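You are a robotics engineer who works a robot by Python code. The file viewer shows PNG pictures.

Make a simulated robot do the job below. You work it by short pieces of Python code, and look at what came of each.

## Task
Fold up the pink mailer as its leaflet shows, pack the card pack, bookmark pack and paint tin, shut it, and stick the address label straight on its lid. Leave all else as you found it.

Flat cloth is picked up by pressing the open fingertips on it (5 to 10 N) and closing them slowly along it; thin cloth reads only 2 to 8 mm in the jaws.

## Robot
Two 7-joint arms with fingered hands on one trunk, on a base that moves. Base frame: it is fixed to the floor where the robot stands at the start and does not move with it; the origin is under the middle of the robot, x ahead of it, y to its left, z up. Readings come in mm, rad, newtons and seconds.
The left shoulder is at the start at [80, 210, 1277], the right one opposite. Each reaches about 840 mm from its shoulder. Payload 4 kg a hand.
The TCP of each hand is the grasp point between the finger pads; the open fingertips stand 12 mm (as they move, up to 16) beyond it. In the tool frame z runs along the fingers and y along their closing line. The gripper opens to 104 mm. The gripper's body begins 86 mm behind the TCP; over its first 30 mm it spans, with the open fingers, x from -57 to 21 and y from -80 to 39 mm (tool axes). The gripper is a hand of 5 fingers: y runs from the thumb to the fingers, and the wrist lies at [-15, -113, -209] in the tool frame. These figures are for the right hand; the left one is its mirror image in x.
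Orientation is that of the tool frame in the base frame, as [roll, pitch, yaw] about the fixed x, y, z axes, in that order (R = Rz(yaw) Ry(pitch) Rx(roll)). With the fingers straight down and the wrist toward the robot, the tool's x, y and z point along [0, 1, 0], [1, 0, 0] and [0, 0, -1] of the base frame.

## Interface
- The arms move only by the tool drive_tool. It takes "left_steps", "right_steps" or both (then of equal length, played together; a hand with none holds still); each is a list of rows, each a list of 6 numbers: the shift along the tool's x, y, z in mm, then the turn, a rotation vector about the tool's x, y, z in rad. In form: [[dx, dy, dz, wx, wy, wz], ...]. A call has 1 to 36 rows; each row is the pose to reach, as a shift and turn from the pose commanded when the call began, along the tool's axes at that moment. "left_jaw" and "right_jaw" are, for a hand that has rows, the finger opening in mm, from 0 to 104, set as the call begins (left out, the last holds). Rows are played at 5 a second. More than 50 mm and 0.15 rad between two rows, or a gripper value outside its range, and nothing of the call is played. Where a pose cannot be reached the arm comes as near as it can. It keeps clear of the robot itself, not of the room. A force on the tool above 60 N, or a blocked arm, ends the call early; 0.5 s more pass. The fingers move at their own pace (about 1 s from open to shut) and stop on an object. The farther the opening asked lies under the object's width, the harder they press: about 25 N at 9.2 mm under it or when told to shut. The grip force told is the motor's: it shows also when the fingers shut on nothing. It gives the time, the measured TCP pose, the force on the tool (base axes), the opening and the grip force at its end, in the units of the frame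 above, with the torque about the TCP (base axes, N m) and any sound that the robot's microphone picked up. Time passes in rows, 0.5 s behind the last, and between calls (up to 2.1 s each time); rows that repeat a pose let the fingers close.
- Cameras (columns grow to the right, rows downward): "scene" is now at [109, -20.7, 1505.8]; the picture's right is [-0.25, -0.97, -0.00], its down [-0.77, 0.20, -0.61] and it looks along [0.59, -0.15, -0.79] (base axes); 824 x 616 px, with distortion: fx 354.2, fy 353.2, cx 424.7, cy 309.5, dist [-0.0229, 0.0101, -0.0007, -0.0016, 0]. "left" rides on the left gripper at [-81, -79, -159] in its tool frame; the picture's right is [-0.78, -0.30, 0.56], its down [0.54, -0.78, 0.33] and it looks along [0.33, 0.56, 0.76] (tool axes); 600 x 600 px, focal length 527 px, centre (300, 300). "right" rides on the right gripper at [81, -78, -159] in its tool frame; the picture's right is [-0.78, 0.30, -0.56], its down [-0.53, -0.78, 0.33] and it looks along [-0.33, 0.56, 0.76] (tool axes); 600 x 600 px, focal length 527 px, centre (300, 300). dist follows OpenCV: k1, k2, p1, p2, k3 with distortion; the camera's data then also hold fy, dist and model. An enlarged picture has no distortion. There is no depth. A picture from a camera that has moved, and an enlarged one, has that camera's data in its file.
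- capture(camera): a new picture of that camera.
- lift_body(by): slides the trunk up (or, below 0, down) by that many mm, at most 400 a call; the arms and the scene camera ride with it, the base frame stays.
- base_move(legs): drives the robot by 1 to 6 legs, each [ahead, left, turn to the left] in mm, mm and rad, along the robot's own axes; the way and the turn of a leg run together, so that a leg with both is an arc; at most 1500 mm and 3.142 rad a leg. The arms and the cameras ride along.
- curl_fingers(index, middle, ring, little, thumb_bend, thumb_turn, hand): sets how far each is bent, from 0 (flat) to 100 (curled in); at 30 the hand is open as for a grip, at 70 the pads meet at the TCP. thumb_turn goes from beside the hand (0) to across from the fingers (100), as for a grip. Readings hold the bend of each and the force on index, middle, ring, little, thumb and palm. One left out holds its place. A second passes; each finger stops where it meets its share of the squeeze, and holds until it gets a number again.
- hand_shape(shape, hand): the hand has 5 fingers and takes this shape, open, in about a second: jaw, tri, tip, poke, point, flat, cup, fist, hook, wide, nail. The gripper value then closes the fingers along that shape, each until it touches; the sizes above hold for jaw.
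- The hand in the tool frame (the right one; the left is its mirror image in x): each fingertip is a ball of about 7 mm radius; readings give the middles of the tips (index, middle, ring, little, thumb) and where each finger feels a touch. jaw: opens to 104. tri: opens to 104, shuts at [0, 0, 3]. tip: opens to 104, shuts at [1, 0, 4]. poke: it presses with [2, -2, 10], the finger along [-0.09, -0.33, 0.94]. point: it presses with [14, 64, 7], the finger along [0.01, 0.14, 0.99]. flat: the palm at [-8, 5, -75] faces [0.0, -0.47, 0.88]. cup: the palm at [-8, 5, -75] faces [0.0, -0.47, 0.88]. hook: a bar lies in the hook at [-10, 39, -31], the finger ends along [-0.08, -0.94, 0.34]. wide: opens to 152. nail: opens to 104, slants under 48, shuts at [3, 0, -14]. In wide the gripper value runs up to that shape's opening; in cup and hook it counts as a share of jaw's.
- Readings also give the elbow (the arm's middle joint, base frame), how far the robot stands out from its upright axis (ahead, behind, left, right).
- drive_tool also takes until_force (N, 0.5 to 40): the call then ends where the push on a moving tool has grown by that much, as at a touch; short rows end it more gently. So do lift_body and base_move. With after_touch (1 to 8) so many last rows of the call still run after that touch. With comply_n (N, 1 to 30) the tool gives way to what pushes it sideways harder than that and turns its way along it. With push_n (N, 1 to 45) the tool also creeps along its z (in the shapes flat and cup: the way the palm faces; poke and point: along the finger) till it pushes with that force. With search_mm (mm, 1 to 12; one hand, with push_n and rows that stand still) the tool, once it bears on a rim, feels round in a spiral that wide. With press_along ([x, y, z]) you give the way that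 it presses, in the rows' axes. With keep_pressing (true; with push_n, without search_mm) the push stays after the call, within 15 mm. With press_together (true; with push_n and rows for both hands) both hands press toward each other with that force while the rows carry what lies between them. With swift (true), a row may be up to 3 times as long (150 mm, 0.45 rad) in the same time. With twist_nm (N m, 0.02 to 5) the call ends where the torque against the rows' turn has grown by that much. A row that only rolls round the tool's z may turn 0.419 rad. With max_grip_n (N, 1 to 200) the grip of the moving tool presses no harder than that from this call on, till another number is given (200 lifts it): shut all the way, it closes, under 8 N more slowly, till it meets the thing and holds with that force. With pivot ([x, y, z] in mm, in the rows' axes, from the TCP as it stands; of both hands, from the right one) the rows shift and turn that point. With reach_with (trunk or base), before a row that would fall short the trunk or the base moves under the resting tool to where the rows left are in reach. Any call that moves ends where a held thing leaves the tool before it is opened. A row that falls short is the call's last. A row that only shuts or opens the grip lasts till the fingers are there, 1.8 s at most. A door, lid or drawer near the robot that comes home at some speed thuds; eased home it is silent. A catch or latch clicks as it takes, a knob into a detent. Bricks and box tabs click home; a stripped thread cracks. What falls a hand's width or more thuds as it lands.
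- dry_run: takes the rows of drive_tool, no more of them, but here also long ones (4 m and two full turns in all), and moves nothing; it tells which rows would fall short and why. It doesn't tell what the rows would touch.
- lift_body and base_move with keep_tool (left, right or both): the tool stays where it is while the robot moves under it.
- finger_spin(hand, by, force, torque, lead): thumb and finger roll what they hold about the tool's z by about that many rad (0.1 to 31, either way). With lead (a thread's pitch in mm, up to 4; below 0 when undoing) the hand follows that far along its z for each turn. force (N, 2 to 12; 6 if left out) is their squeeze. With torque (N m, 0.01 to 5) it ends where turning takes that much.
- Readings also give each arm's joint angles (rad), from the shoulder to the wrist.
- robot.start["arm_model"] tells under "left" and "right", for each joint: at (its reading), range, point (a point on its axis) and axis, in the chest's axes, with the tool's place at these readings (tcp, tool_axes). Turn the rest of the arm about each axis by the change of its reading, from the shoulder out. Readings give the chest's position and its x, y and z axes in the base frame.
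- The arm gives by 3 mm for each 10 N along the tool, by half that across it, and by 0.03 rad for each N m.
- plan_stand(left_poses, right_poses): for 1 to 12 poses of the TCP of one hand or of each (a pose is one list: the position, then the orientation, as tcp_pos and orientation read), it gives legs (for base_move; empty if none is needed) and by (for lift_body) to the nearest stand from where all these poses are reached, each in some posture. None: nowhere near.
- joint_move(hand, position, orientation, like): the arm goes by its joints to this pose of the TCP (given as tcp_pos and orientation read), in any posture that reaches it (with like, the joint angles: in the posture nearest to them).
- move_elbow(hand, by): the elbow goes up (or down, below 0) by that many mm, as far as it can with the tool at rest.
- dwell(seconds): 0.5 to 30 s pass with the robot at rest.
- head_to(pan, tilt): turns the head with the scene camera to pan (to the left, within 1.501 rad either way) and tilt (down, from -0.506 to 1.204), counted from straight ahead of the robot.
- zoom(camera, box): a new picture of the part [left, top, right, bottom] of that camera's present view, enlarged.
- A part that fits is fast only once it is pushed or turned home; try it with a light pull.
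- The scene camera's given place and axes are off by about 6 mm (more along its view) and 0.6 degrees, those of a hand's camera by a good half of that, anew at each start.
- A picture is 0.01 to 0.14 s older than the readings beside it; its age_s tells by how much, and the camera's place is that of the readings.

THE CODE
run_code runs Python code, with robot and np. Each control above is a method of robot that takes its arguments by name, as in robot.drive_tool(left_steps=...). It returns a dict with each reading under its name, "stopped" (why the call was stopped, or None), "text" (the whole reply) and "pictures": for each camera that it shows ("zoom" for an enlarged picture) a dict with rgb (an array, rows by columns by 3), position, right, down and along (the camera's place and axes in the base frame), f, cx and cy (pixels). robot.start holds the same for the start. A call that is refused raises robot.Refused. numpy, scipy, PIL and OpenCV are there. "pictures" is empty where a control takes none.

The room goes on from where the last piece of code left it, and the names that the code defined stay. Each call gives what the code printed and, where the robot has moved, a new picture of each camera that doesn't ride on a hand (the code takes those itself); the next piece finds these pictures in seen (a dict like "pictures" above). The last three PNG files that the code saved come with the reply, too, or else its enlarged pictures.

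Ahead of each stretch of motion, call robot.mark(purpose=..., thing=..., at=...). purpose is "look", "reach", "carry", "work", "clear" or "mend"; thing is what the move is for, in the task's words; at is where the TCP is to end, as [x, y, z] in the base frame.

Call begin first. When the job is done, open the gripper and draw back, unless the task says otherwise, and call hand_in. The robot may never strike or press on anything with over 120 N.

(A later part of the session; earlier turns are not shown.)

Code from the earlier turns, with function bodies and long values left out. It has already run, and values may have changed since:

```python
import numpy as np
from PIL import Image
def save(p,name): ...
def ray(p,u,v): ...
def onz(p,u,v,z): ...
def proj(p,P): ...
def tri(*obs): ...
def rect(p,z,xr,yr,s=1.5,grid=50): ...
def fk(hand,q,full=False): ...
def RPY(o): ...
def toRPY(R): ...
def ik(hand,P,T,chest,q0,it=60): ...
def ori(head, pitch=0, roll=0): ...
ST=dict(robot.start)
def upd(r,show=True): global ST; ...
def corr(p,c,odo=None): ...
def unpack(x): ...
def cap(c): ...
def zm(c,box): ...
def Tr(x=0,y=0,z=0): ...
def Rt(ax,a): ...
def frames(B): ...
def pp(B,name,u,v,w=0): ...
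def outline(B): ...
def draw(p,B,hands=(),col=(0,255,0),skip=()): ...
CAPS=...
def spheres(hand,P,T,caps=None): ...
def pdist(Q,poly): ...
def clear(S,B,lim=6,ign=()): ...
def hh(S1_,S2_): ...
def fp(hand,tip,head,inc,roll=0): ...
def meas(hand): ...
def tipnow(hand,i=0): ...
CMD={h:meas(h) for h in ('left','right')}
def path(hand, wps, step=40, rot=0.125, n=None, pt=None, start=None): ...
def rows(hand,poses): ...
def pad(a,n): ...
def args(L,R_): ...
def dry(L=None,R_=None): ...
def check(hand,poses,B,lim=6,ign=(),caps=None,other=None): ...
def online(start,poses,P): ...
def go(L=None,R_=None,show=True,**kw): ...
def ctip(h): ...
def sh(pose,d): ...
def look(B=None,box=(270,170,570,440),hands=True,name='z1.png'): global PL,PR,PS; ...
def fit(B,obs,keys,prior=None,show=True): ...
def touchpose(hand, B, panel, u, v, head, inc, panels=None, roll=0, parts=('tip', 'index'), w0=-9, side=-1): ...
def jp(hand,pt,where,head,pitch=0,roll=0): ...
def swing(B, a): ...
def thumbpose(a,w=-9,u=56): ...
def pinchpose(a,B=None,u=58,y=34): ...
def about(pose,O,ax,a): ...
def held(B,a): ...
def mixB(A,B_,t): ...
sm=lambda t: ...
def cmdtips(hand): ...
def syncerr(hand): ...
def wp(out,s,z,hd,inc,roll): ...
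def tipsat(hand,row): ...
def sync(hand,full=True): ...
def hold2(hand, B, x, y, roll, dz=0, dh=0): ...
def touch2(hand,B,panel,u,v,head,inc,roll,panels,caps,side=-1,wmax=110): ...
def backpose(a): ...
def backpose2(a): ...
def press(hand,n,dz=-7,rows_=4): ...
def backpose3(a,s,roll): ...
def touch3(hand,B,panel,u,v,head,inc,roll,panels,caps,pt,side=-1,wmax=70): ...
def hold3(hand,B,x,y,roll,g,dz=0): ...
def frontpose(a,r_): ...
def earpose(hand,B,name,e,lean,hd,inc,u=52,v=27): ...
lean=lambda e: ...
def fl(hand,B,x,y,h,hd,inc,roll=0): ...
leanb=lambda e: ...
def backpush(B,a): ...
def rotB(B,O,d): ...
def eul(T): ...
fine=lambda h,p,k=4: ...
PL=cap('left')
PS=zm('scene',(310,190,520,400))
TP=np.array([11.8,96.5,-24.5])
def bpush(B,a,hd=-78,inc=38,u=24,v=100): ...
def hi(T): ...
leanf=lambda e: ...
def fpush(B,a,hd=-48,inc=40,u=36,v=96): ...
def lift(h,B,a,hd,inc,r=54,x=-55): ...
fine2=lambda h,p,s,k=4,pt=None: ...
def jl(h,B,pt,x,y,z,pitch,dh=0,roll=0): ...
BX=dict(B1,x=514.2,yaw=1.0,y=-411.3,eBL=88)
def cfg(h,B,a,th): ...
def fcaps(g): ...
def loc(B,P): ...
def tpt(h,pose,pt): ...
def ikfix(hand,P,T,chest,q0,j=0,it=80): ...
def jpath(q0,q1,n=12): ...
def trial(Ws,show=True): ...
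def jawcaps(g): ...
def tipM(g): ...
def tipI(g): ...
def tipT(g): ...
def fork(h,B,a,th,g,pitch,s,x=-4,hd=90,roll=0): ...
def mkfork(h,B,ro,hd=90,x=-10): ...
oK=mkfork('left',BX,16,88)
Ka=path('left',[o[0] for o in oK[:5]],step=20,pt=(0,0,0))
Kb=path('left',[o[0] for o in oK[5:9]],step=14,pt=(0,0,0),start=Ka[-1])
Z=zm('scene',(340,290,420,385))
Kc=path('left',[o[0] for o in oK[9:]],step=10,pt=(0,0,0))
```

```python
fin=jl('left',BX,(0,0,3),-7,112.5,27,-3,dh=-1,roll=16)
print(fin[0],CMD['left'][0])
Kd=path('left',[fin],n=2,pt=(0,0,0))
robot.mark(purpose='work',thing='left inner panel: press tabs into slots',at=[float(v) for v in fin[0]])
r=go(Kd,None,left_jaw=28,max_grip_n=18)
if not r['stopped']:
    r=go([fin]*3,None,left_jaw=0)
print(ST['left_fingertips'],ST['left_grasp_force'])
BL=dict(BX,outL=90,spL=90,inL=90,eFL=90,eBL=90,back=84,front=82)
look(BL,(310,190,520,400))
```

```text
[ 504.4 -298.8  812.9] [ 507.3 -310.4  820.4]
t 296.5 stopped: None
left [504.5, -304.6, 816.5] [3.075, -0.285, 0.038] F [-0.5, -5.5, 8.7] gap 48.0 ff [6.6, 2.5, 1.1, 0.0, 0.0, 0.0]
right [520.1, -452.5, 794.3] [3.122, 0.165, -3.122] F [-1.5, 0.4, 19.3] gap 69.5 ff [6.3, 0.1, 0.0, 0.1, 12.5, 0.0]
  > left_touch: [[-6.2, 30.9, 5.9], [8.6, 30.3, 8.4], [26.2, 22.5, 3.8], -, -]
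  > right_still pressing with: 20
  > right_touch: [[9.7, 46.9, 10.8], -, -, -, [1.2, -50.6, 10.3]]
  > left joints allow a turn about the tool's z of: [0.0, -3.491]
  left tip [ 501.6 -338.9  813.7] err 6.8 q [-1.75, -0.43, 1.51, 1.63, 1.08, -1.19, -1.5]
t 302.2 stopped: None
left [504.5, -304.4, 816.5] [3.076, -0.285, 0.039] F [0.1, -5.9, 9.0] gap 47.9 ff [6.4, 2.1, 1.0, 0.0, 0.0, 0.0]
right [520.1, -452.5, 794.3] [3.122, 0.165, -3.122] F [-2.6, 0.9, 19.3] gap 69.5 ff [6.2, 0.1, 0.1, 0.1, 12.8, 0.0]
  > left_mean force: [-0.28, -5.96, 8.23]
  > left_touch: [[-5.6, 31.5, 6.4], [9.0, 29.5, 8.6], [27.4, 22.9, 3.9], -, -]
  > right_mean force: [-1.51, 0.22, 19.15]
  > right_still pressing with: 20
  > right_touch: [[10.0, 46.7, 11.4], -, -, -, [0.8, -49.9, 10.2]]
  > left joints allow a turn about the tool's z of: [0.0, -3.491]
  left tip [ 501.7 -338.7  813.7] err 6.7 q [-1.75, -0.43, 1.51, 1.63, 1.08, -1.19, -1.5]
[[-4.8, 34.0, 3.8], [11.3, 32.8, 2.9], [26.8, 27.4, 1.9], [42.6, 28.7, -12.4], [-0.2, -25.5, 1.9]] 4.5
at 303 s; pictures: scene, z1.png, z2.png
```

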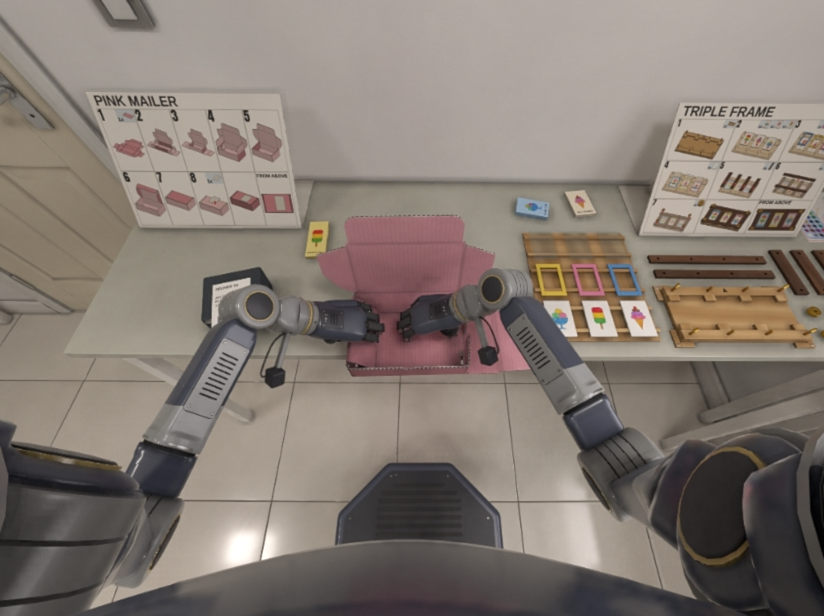

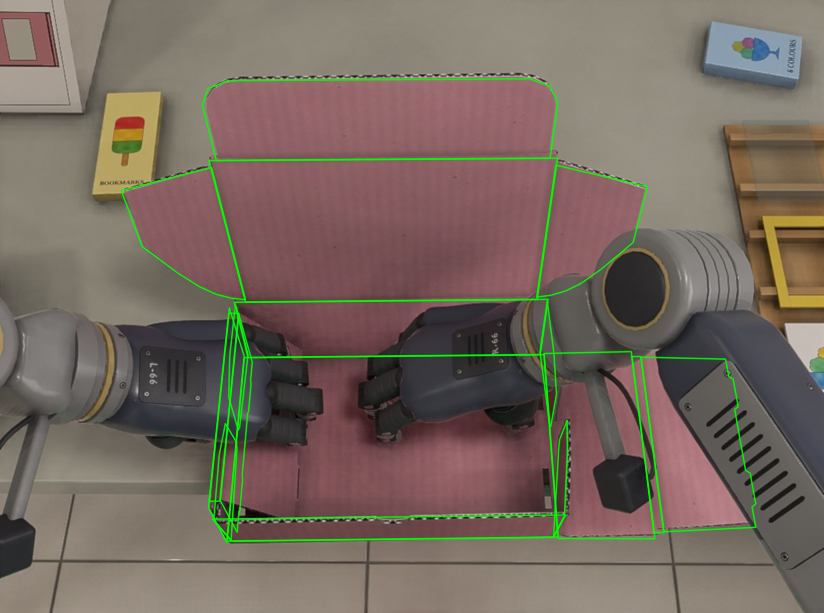

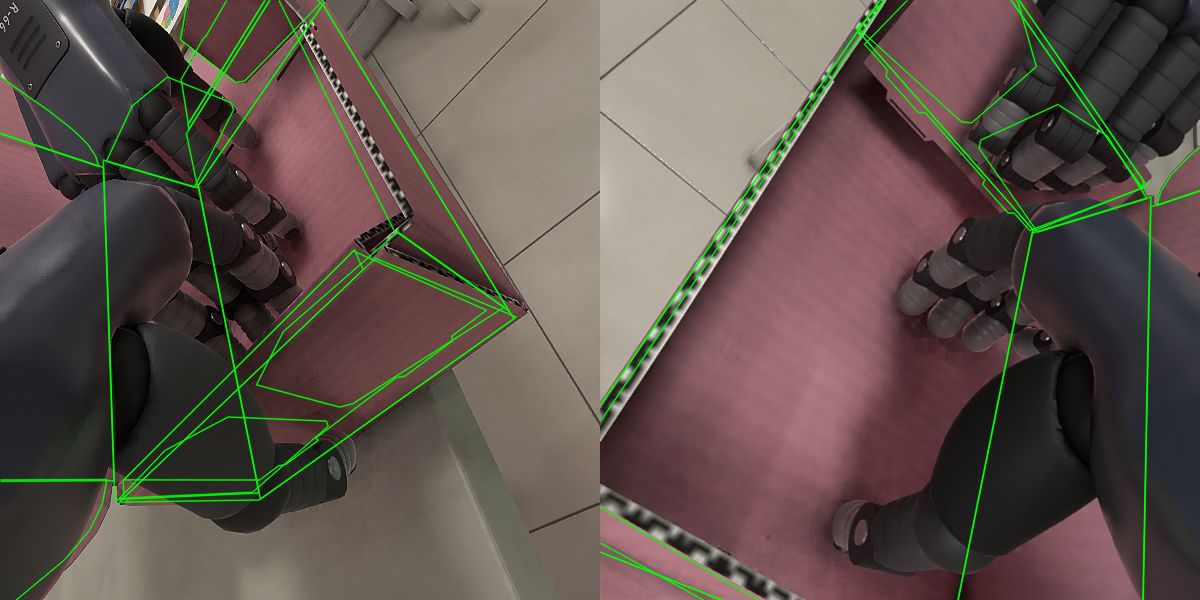

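```python
Z1=zm('left',(300,140,500,340)); Z2=zm('right',(230,0,600,260)); Z3=zm('scene',(335,330,405,385))
save(Z1,'z1.png'); save(Z2,'z2.png'); save(Z3,'z3.png')
```

```text
at 306 s; pictures: z1.png, z2.png, z3.png
```

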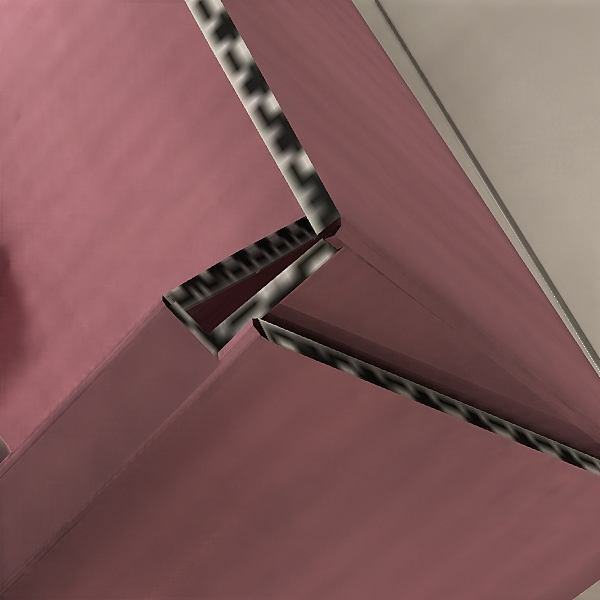

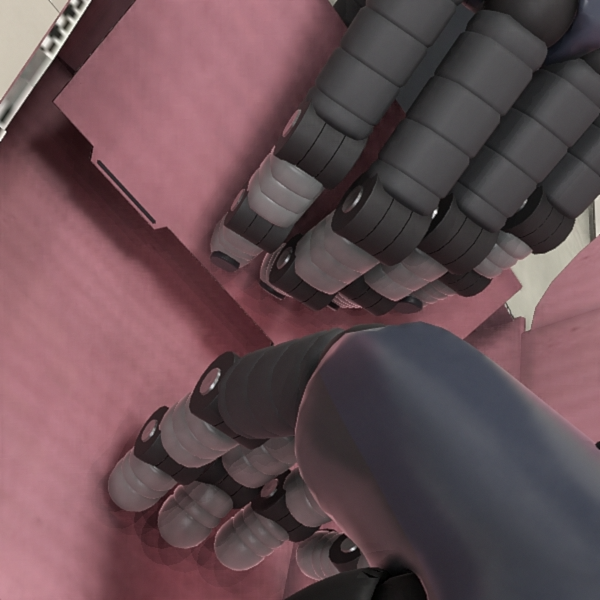

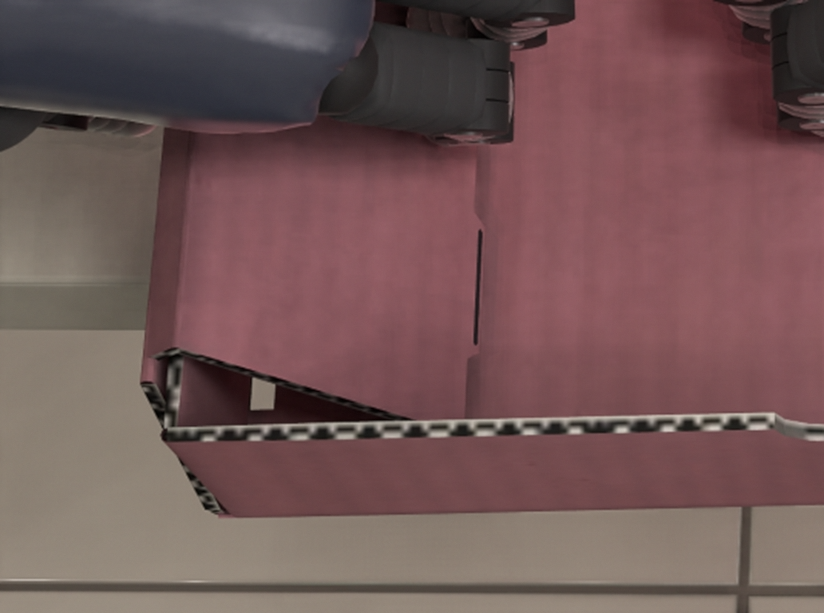

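```python
obs=[(Z1,'outL',68,76,258,322),(Z1,'spL',0,71.5,217,353),(Z1,'spL',7,71.5,166,300),(Z1,'front',68,-113,330,230),(Z1,'eFL',0,66,335,245),
(Z3,'outL',68,76,144,383),(Z3,'spL',7,71.5,179,351),(Z3,'front',68,-113,167,434),(Z3,'floor',-74,116,215,513),(Z3,'inL',68.5,51,479,347),(Z3,'inL',68.5,27,483,226),
(Z2,'inL',65.5,68.5,55,100),(Z2,'inL',68.5,51,92,160),(Z2,'inL',68.5,27,155,228)]
B0=dict(BX,outL=91,spL=60,inL=80,eFL=90,eBL=90,back=84,front=81)
print(np.round([proj(o[0],pp(B0,*o[1:4])) for o in obs]).tolist())
B1=fit(B0,obs,['x','y','outL','spL','inL','front'],prior={'x':5,'y':5})
Image.fromarray(draw(Z1,B1)).save('z1.png'); Image.fromarray(draw(Z2,B1)).save('z2.png'); Image.fromarray(draw(Z3,B1)).save('z3.png')
```

```text
[[221.0, 344.0], [185.0, 379.0], [134.0, 315.0], [293.0, 261.0], [304.0, 267.0], [142.0, 381.0], [178.0, 348.0], [149.0, 431.0], [206.0, 508.0], [478.0, 350.0], [485.0, 228.0], [48.0, 111.0], [88.0, 173.0], [149.0, 239.0]]
{'x': 512.5, 'y': -412.8, 'outL': 90.2, 'spL': 37.0, 'inL': 101.6, 'front': 80.5} res [2.1 1.9 2.8 1.8 1.6 1.2 2.  2.4 0.7 0.6 0.6 0.8 0.5 0.4]
at 306 s; pictures: z1.png, z2.png, z3.png
```

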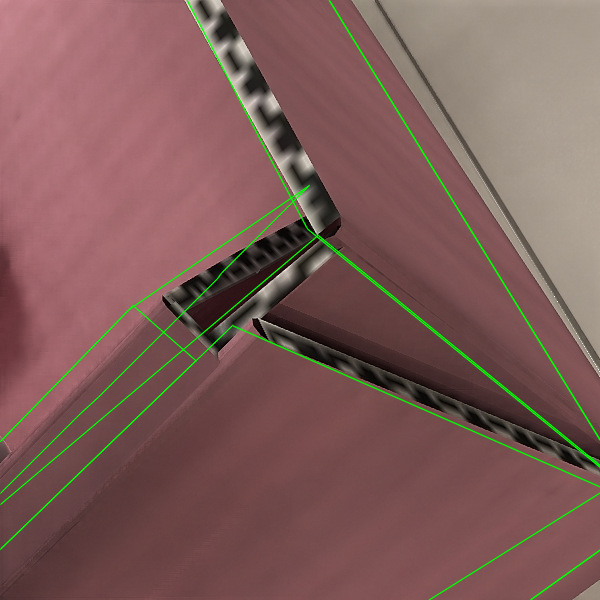

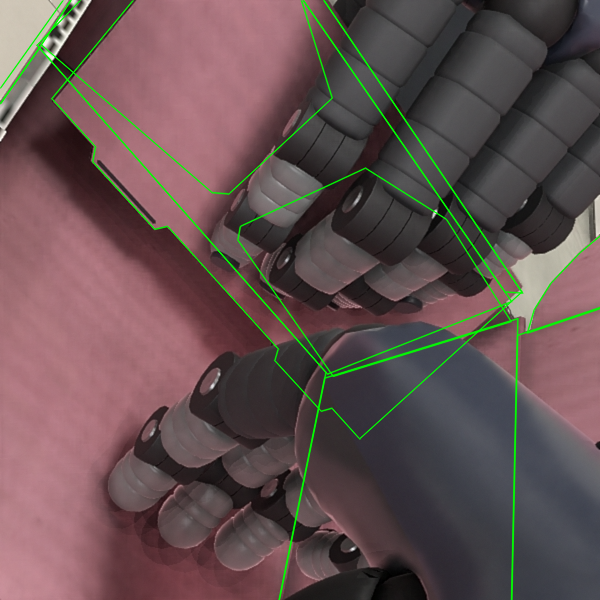

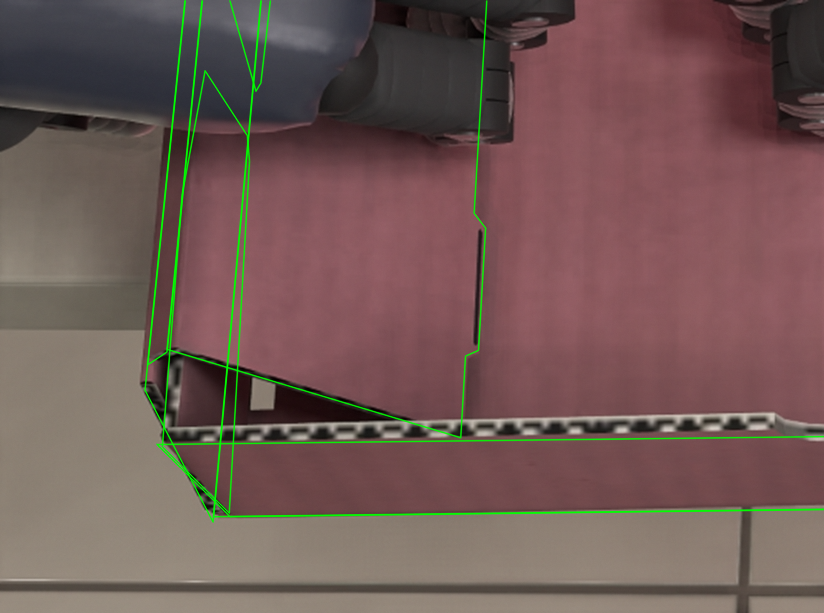

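```python
BX=dict(B1,x=513.3,y=-412.0,yaw=0.9)
rel=jl('left',BX,tipT(44),-3,126.5,31,-6,dh=-1,roll=16)
print(rel[0],loc(BX,tpt('left',rel,tipI(44))))
robot.mark(purpose='mend',thing='left inner panel: ease off so the front wall can be stood up',at=[float(v) for v in rel[0]])
r=go(path('left',[rel],n=2,pt=(0,0,0)),None,left_jaw=44,max_grip_n=200)
print(ST['left_fingertips'],loc(BX,tipnow('left',0)),loc(BX,tipnow('left',4)))
sync('right')
hovR=fl('right',BX,-112,12,82,54,38)
wR=[sh(CMD['right'],(-3,0,45)),sh(CMD['right'],(-25,-5,88)),(hovR[0]+[45,-10,25],ori(70,5,-5)),hovR]
Rp=path('right',wR,step=42,pt=(0,0,0))
Ln=spheres('left',*meas('left'),jawcaps(44))
F_=fine2('right',Rp,CMD['right'],pt=(0,0,0))
check('right',F_[2:],BX,lim=14,caps=jawcaps(78)); print(min(hh(spheres('right',*p,jawcaps(78)),Ln) for p in F_))
check('right',[hovR],BX,lim=25);check('right',[hovR],BX,lim=25,caps=jawcaps(78));check('right',[hovR],BX,lim=25,caps=jawcaps(10))
def fpushR(B,a,hd=52,inc=38,u=50,v=35): return touch3('right',dict(B,front=a),'front',u,-v,B['yaw']+hd,inc,0,['front'],CAPS['long'],TP)
for a in (74,91): p,w=fpushR(BX,a); print(loc(BX,tpt('right',p,TP)),w,hh(spheres('right',*p),Ln))
dry(None,Rp+path('right',[fpushR(BX,74)[0],fpushR(BX,91)[0]],start=hovR))
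```

```text
[ 507.6 -315.1  819.9] [-9.3 67.6 34.7]
t 306.6 stopped: None
left [506.4, -315.3, 821.0] [3.034, -0.275, 0.032] F [-0.8, 0.0, 2.0] gap 43.1 ff [0.9, 0.0, 0.1, 0.1, 0.2, 0.0]
right [519.9, -450.7, 794.7] [3.122, 0.163, -3.122] F [-1.5, -1.1, 19.8] gap 70.0 ff [6.8, 0.1, 0.0, 0.0, 12.9, 0.0]
  > left_touch: [[-6.1, 25.2, 8.1], -, -, -, -]
  > right_still pressing with: 20
  > right_touch: [[10.4, 46.2, 10.8], -, -, -, [1.3, -50.3, 10.0]]
  > left joints allow a turn about the tool's z of: [0.0, -3.491]
  left tip [ 502.8 -345.   818.6] err 1.7 q [-1.81, -0.43, 1.56, 1.61, 1.13, -1.19, -1.51]
[[-5.0, 29.3, 4.3], [11.9, 29.7, 4.2], [27.4, 28.7, 0.9], [43.1, 31.5, -11.7], [0.2, -30.0, 2.9]] [-9.4 67.1 35.6] [ -4.  126.3  32.2]
sync right [-0.9  1.2 -3.9] 0.000
right 30 rows; near: {('tip', 'front'): (12.8, 26), ('lit', 'front'): (8.7, 29)} 
(28, 'fing', 'fing')
right 1 rows; near: {('tip', 'front'): (21.9, 0)} 
right 1 rows; near: {('tip', 'front'): (16.3, 0), ('fing', 'front'): (15.7, 0), ('lit', 'front'): (8.7, 0)} 
right 1 rows; near: {} 
[-95.7  35.   45.8] ('tip', 'front', [49.0, -34.0]) (67, 'tip', 'fing')
[-81.6  35.   50.1] ('tip', 'front', [49.0, -34.0]) (53, 'tip', 'fing')
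every row is in reach
right fingertips at the last pose, as now bent (base frame): [[401.0, -428.0, 815.0], [415.0, -438.0, 814.0], [428.0, -446.0, 818.0], [444.0, -453.0, 830.0], [355.0, -502.0, 832.0]]
at 307 s; pictures: scene
```

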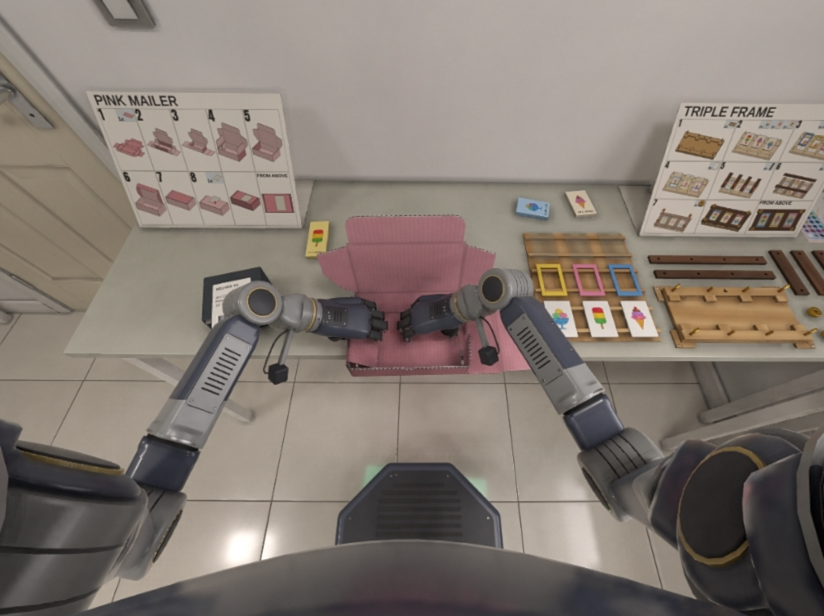

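```python
hovR=fl('right',BX,-118,14,90,54,38)
wR=[sh(CMD['right'],(-3,0,45)),sh(CMD['right'],(-25,-5,92)),(hovR[0]+[45,-10,22],ori(70,5,-5)),hovR]
Rp=path('right',wR,step=42,pt=(0,0,0))
check('right',fine2('right',Rp,CMD['right'],pt=(0,0,0))[2:],BX,lim=16,caps=jawcaps(78))
robot.mark(purpose='mend',thing='front wall: stand upright so the ear fits under the spine',at=[float(v) for v in fpushR(BX,91)[0][0]])
r=go(None,Rp,right_jaw=78)
if not r['stopped']:
    upd(robot.hand_shape(shape='point',hand='right'),False)
    upd(robot.curl_fingers(index=0,hand='right'),False)
print(ST['right_bend'],ST['right_fingertips'][0])
look(dict(BX,spL=40,inL=95),(310,190,520,400))
```

```text
right 30 rows; near: {} 
t 310.0 stopped: None
left [509.3, -315.5, 819.6] [3.034, -0.275, 0.032] F [0.3, -0.2, 0.9] gap 44.9 ff [1.1, 0.0, 0.1, 0.0, 0.9, 0.0]
right [347.1, -490.1, 865.7] [-2.97, -0.002, 2.528] F [0.6, -0.6, -0.1] gap 75.0 ff [0.1, 0.1, 0.0, 0.0, 0.0, 0.1]
  > left_touch: [[-7.8, 23.4, 6.6], -, -, -, [0.0, -23.1, 4.1]]
  > right joints allow a turn about the tool's z of: [0.0, -3.84]
  right tip [ 368.3 -450.1  853.1] err 2.3 q [0.52, -0.49, -0.74, 2.2, 0.03, -1.5, -0.85]
[1.0, 100.0, 100.0, 100.0, 98.0, 87.0] [11.6, 94.8, -23.5]
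at 313 s; pictures: scene, z1.png, z2.png
```

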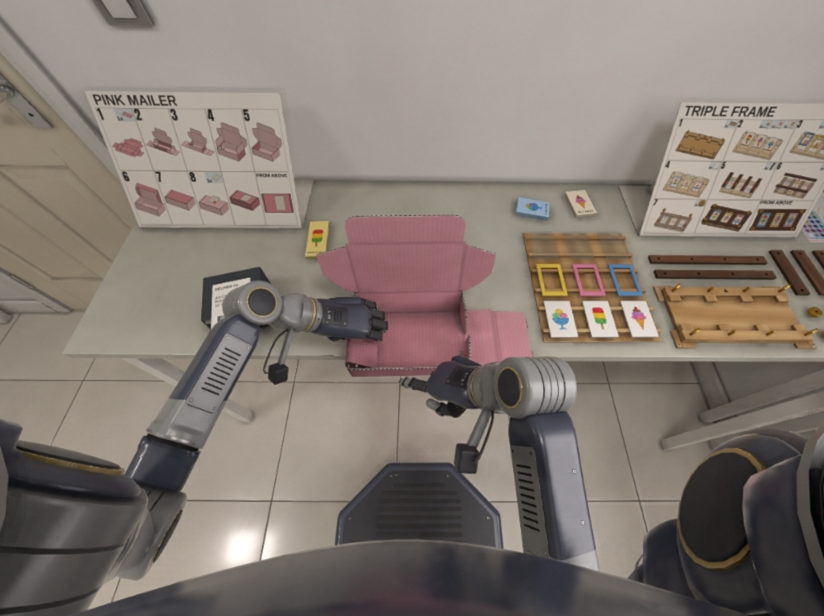

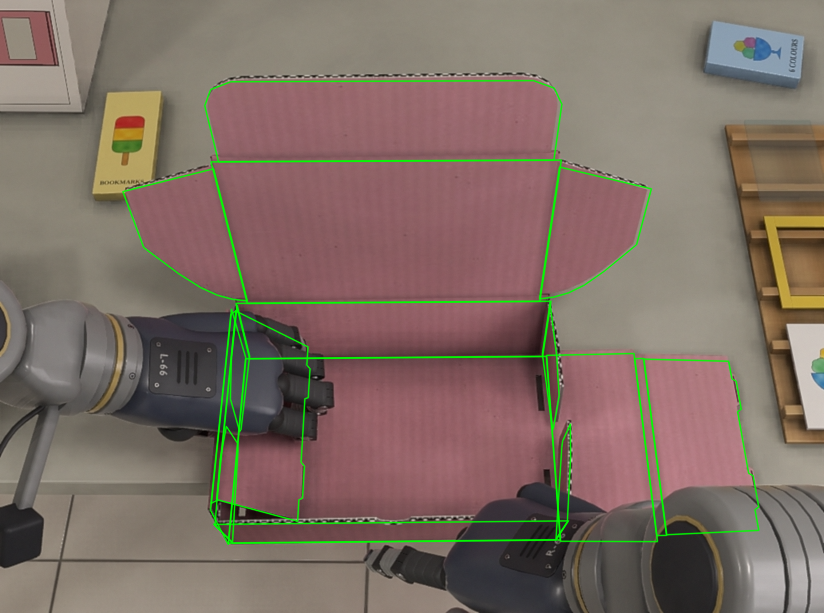

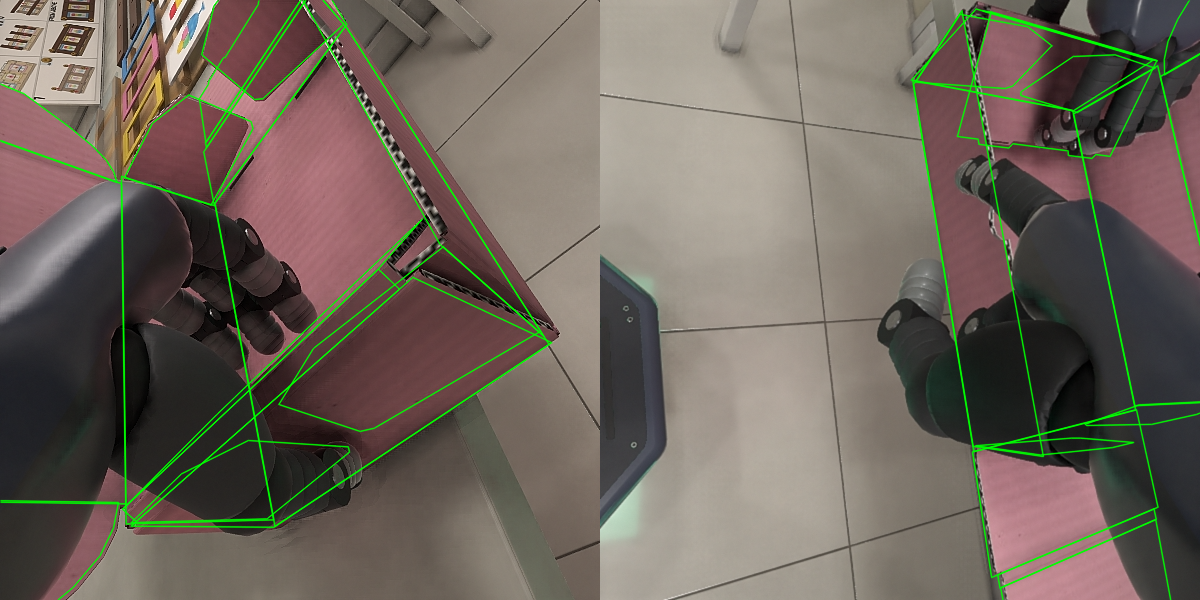

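```python
BX=dict(BX,x=515.0,y=-411.0,yaw=1.1,spL=40,inL=95,back=83)
Rp=path('right',[sh(fpushR(BX,72)[0],(-4,-3,6))],step=30,n=2)
Rp+=path('right',[fpushR(BX,a)[0] for a in (79,86,92)],n=4,start=Rp[-1])
robot.mark(purpose='mend',thing='front wall: stand upright so the ear fits under the spine',at=[float(v) for v in Rp[-1][0]])
r=go(None,Rp)
print(ST['right_fingertips'][0])
look(dict(BX,front=91),(310,190,520,400))
```

```text
t 314.5 stopped: None
left [509.6, -315.4, 819.6] [3.034, -0.275, 0.034] F [0.9, -0.3, 0.8] gap 44.5 ff [1.2, 0.2, 0.0, 0.0, 0.6, 0.0]
right [383.6, -465.7, 825.3] [-2.967, 0.001, 2.503] F [-1.5, 0.2, -1.0] gap 48.7 ff [1.1, 0.0, 0.1, 0.1, 0.0, 0.1]
  > left_touch: [[-7.4, 24.4, 7.3], -, -, -, [0.0, -22.3, 2.9]]
  > right_touch: [[5.7, 101.8, -20.1], -, -, -, -]
  > right joints allow a turn about the tool's z of: [0.175, -3.665]
  right tip [ 433.  -382.5  829.1] err 1.8 q [0.57, -0.35, -0.86, 1.98, 0.04, -1.38, -0.72]
[9.9, 94.1, -20.5]
at 315 s; pictures: scene, z1.png, z2.png
```

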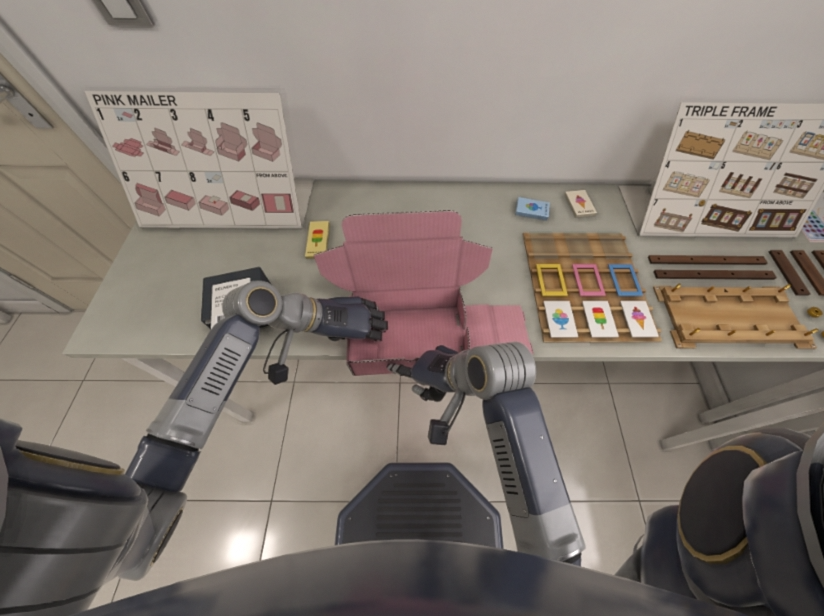

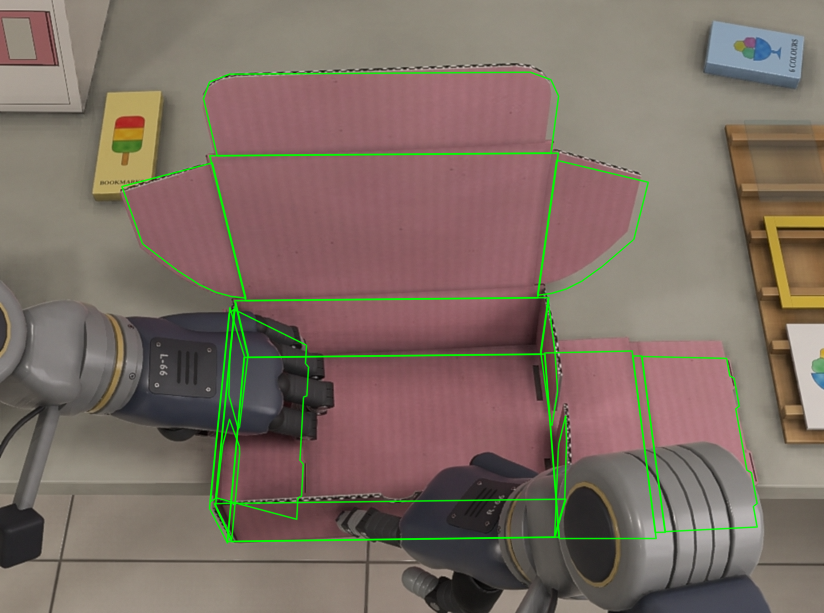

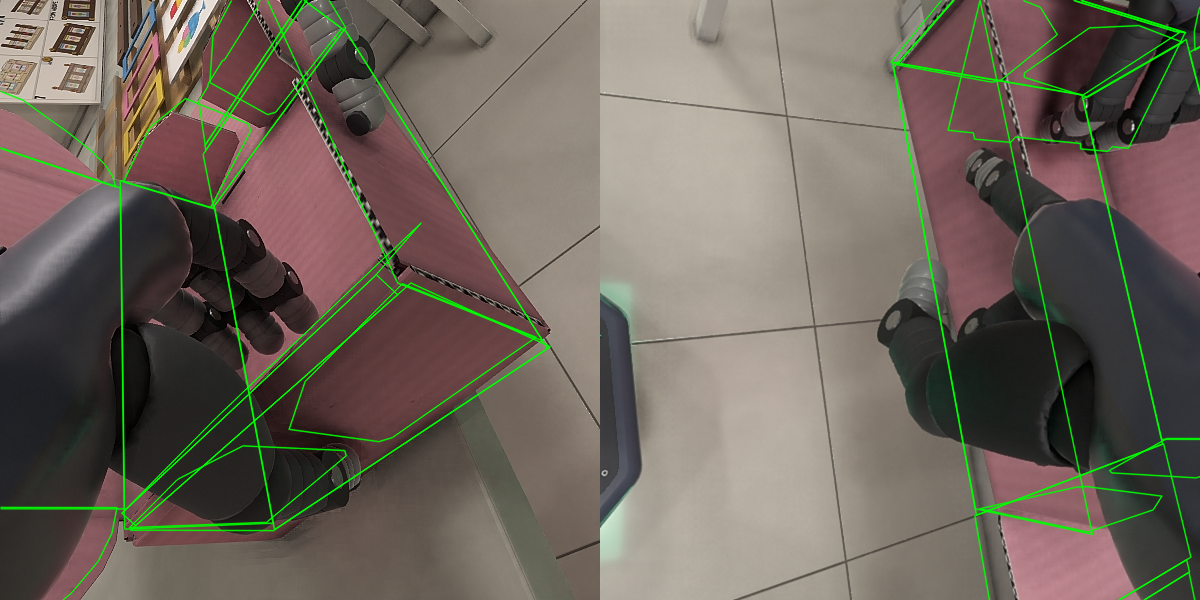

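```python
BX=rotB(BX,pp(BX,'floor',-5,110),1.8); BX['front']=91
fin=jl('left',BX,(0,0,3),-7,112.5,27,-3,dh=-2,roll=16)
Kd=path('left',[fin],n=3,pt=(0,0,0))
robot.mark(purpose='work',thing='left inner panel: press tabs into slots',at=[float(v) for v in fin[0]])
r=go(Kd,None,left_jaw=0,max_grip_n=25)
print(ST['left_fingertips'],ST['left_grasp_force'])
BL=dict(BX,outL=90,spL=90,inL=90,eFL=90,eBL=90,back=85)
look(BL,(310,190,520,400))
```

```text
t 315.9 stopped: None
left [505.9, -299.2, 812.7] [3.085, -0.28, 0.085] F [-0.4, -1.1, 1.6] gap 36.0 ff [1.8, 1.2, 0.0, 0.1, 3.0, 0.1]
right [384.0, -466.2, 825.3] [-2.967, 0.002, 2.499] F [0.1, -0.2, -0.3] gap 49.4 ff [0.0, 0.0, 0.0, 0.1, 0.1, 0.0]
  > left_touch: [[-7.0, 20.8, 5.6], [9.2, 18.9, 8.9], -, -, [0.6, -17.8, 3.3]]
  > left joints allow a turn about the tool's z of: [0.0, -3.491]
  left tip [ 503.1 -325.4  808.6] err 1.1 q [-1.7, -0.4, 1.49, 1.65, 1.03, -1.18, -1.47]
[[-5.9, 25.7, 4.0], [10.8, 23.3, 4.0], [27.1, 19.8, -0.1], [42.9, 21.9, -12.4], [0.6, -25.2, 2.2]] 7.7
at 316 s; pictures: scene, z1.png, z2.png
```

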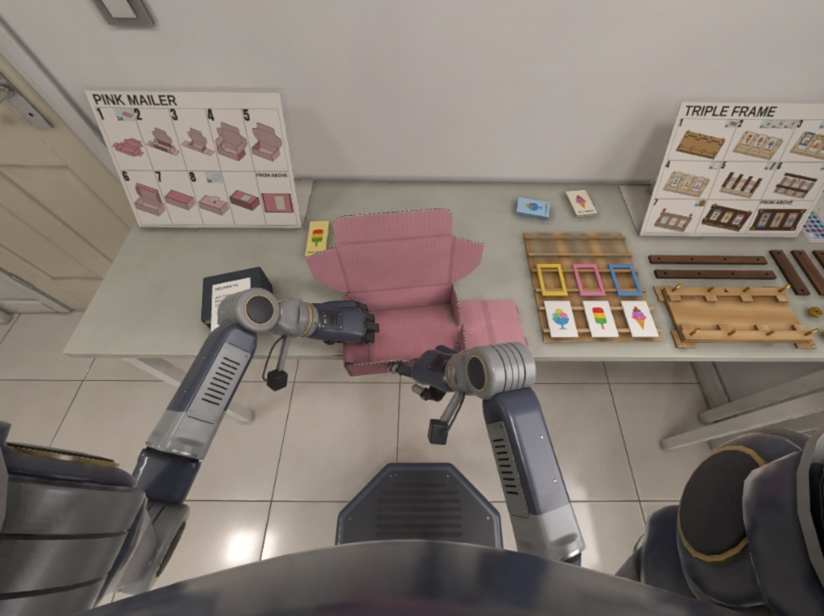

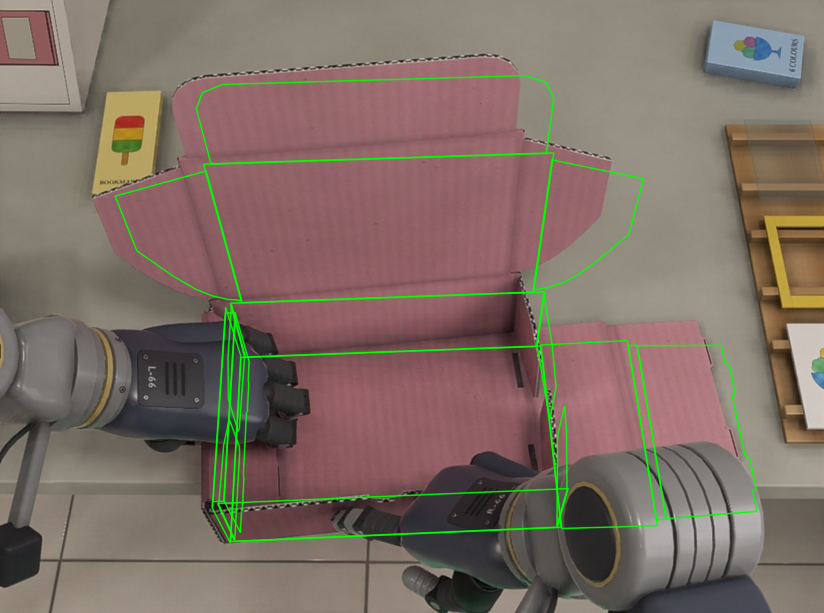

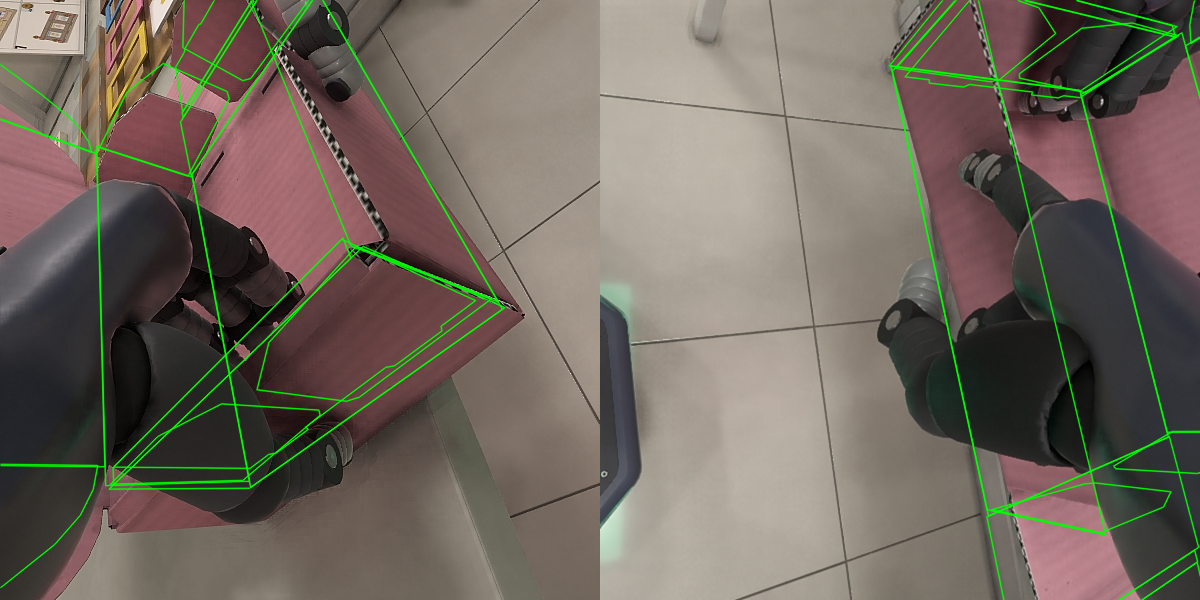

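```python
upd(robot.dwell(seconds=1.0))
print(ST['left_fingertips'],ST['left_grasp_force'])
look(None,(310,190,520,400))
```

```text
t 317.5 stopped: None
left [505.8, -298.9, 812.6] [3.085, -0.28, 0.085] F [-0.1, 0.0, 0.9] gap 26.4 ff [7.6, 4.7, 0.4, 0.0, 14.5, 0.0]
right [383.7, -465.9, 825.3] [-2.967, 0.002, 2.499] F [0.9, -0.5, -0.1] gap 50.7 ff [0.1, 0.1, 0.1, 0.0, 0.0, 0.0]
  > left_mean force: [0.21, 0.63, 1.12]
  > left_touch: [[-7.4, 17.3, 5.9], [8.4, 16.0, 8.2], -, -, [0.1, -14.7, 3.3]]
  > right_mean force: [-0.14, 0.05, 0.11]
[[-6.2, 20.8, 3.2], [11.6, 18.2, 4.1], [26.4, 16.5, 1.1], [42.2, 18.2, -10.9], [0.2, -20.1, 1.7]] 19.1
at 318 s; pictures: scene, z1.png, z2.png
```

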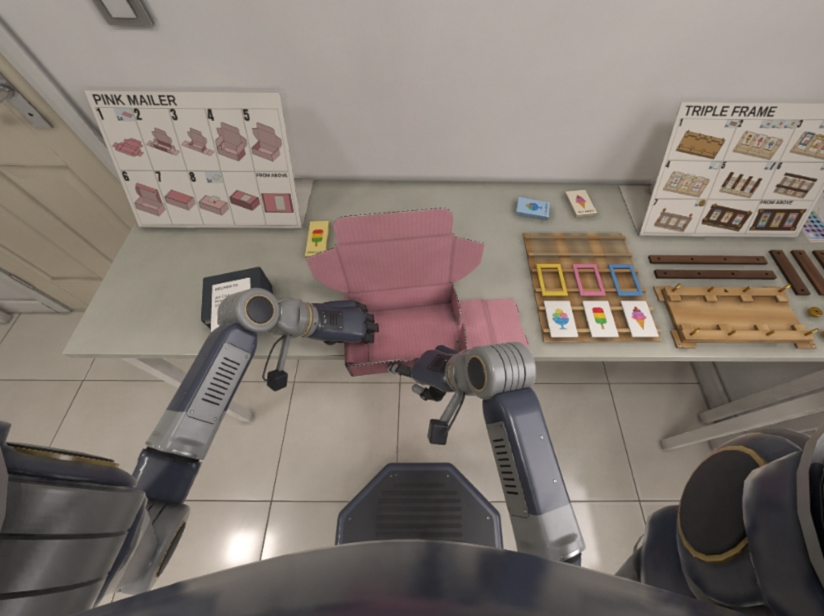

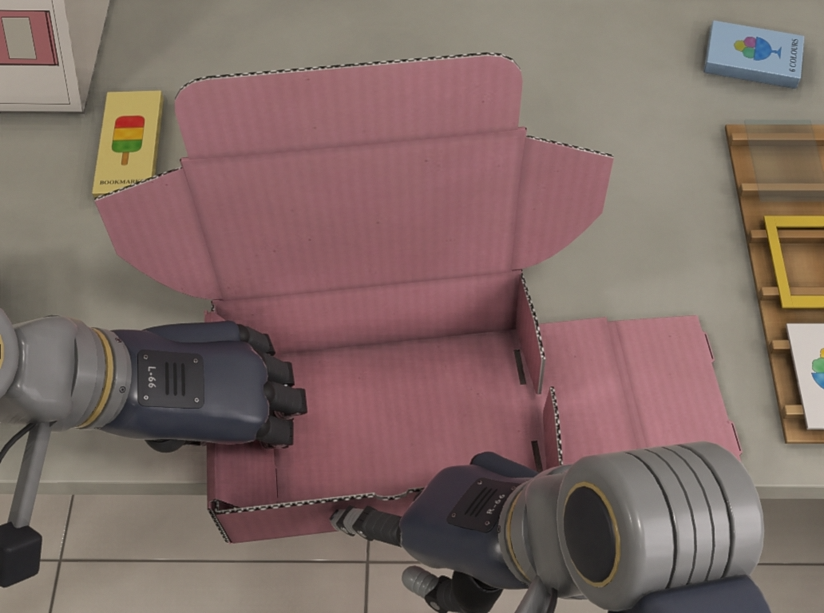

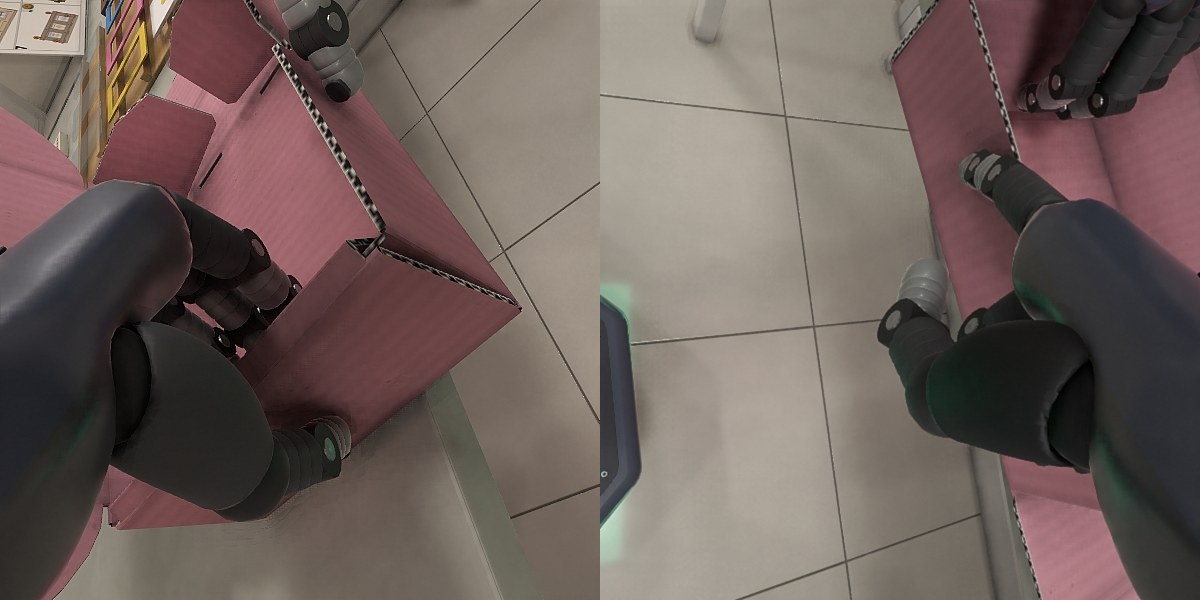

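```python
Z1=zm('left',(290,170,450,330)); Z3=zm('scene',(330,280,410,385)); 
save(Z1,'z1.png'); save(Z3,'z2.png')
obs=[(PS,'lid',145,105,182,160),(PS,'lid',145,-105,526,128),(PS,'wingR',59.5,119,613,155),(PS,'wingL',59.5,119,95,199),(PS,'back',68,113,213,301),(PS,'back',68,-113,523,270),
(PS,'floor',-74,116,229,541),(PS,'inR',65.5,68.5,699,317),(PS,'outR',68,76,606,319),(PS,'front',68,-113,215,513),(PS,'eBR',70,50,545,358),(PS,'eFR',70,50,553,388),
(PL,'floor',-74,116,521,309),(PL,'front',68,-113,384,233),(PL,'outL',68,76,379,248),(PL,'spL',7,71.5,347,241),(PL,'spL',0,71.5,366,256),(PL,'back',68,113,107,511),(PR,'floor',-74,116,291,64)]
B0=rotB(dict(BX,spL=58,inL=100,front=86),pp(BX,'floor',-5,110),4); B0['y']+=8
B1=fit(B0,obs,['x','y','yaw','outL','spL','front','back','lid','eBR','eFR'])
Image.fromarray(draw(PS,B1)).save('z3.png')
```

```text
{'x': 524.3, 'y': -403.4, 'yaw': 7.4, 'outL': 88.3, 'spL': 74.9, 'front': 87.2, 'back': 80.5, 'lid': 7.1, 'eBR': 86.1, 'eFR': 83.9} res [0.6 0.7 3.5 1.1 0.7 0.1 2.9 0.6 0.7 0.7 0.2 0.2 3.4 3.4 1.1 0.1 1.6 4.5 2.4]
at 318 s; pictures: z1.png, z2.png, z3.png
```

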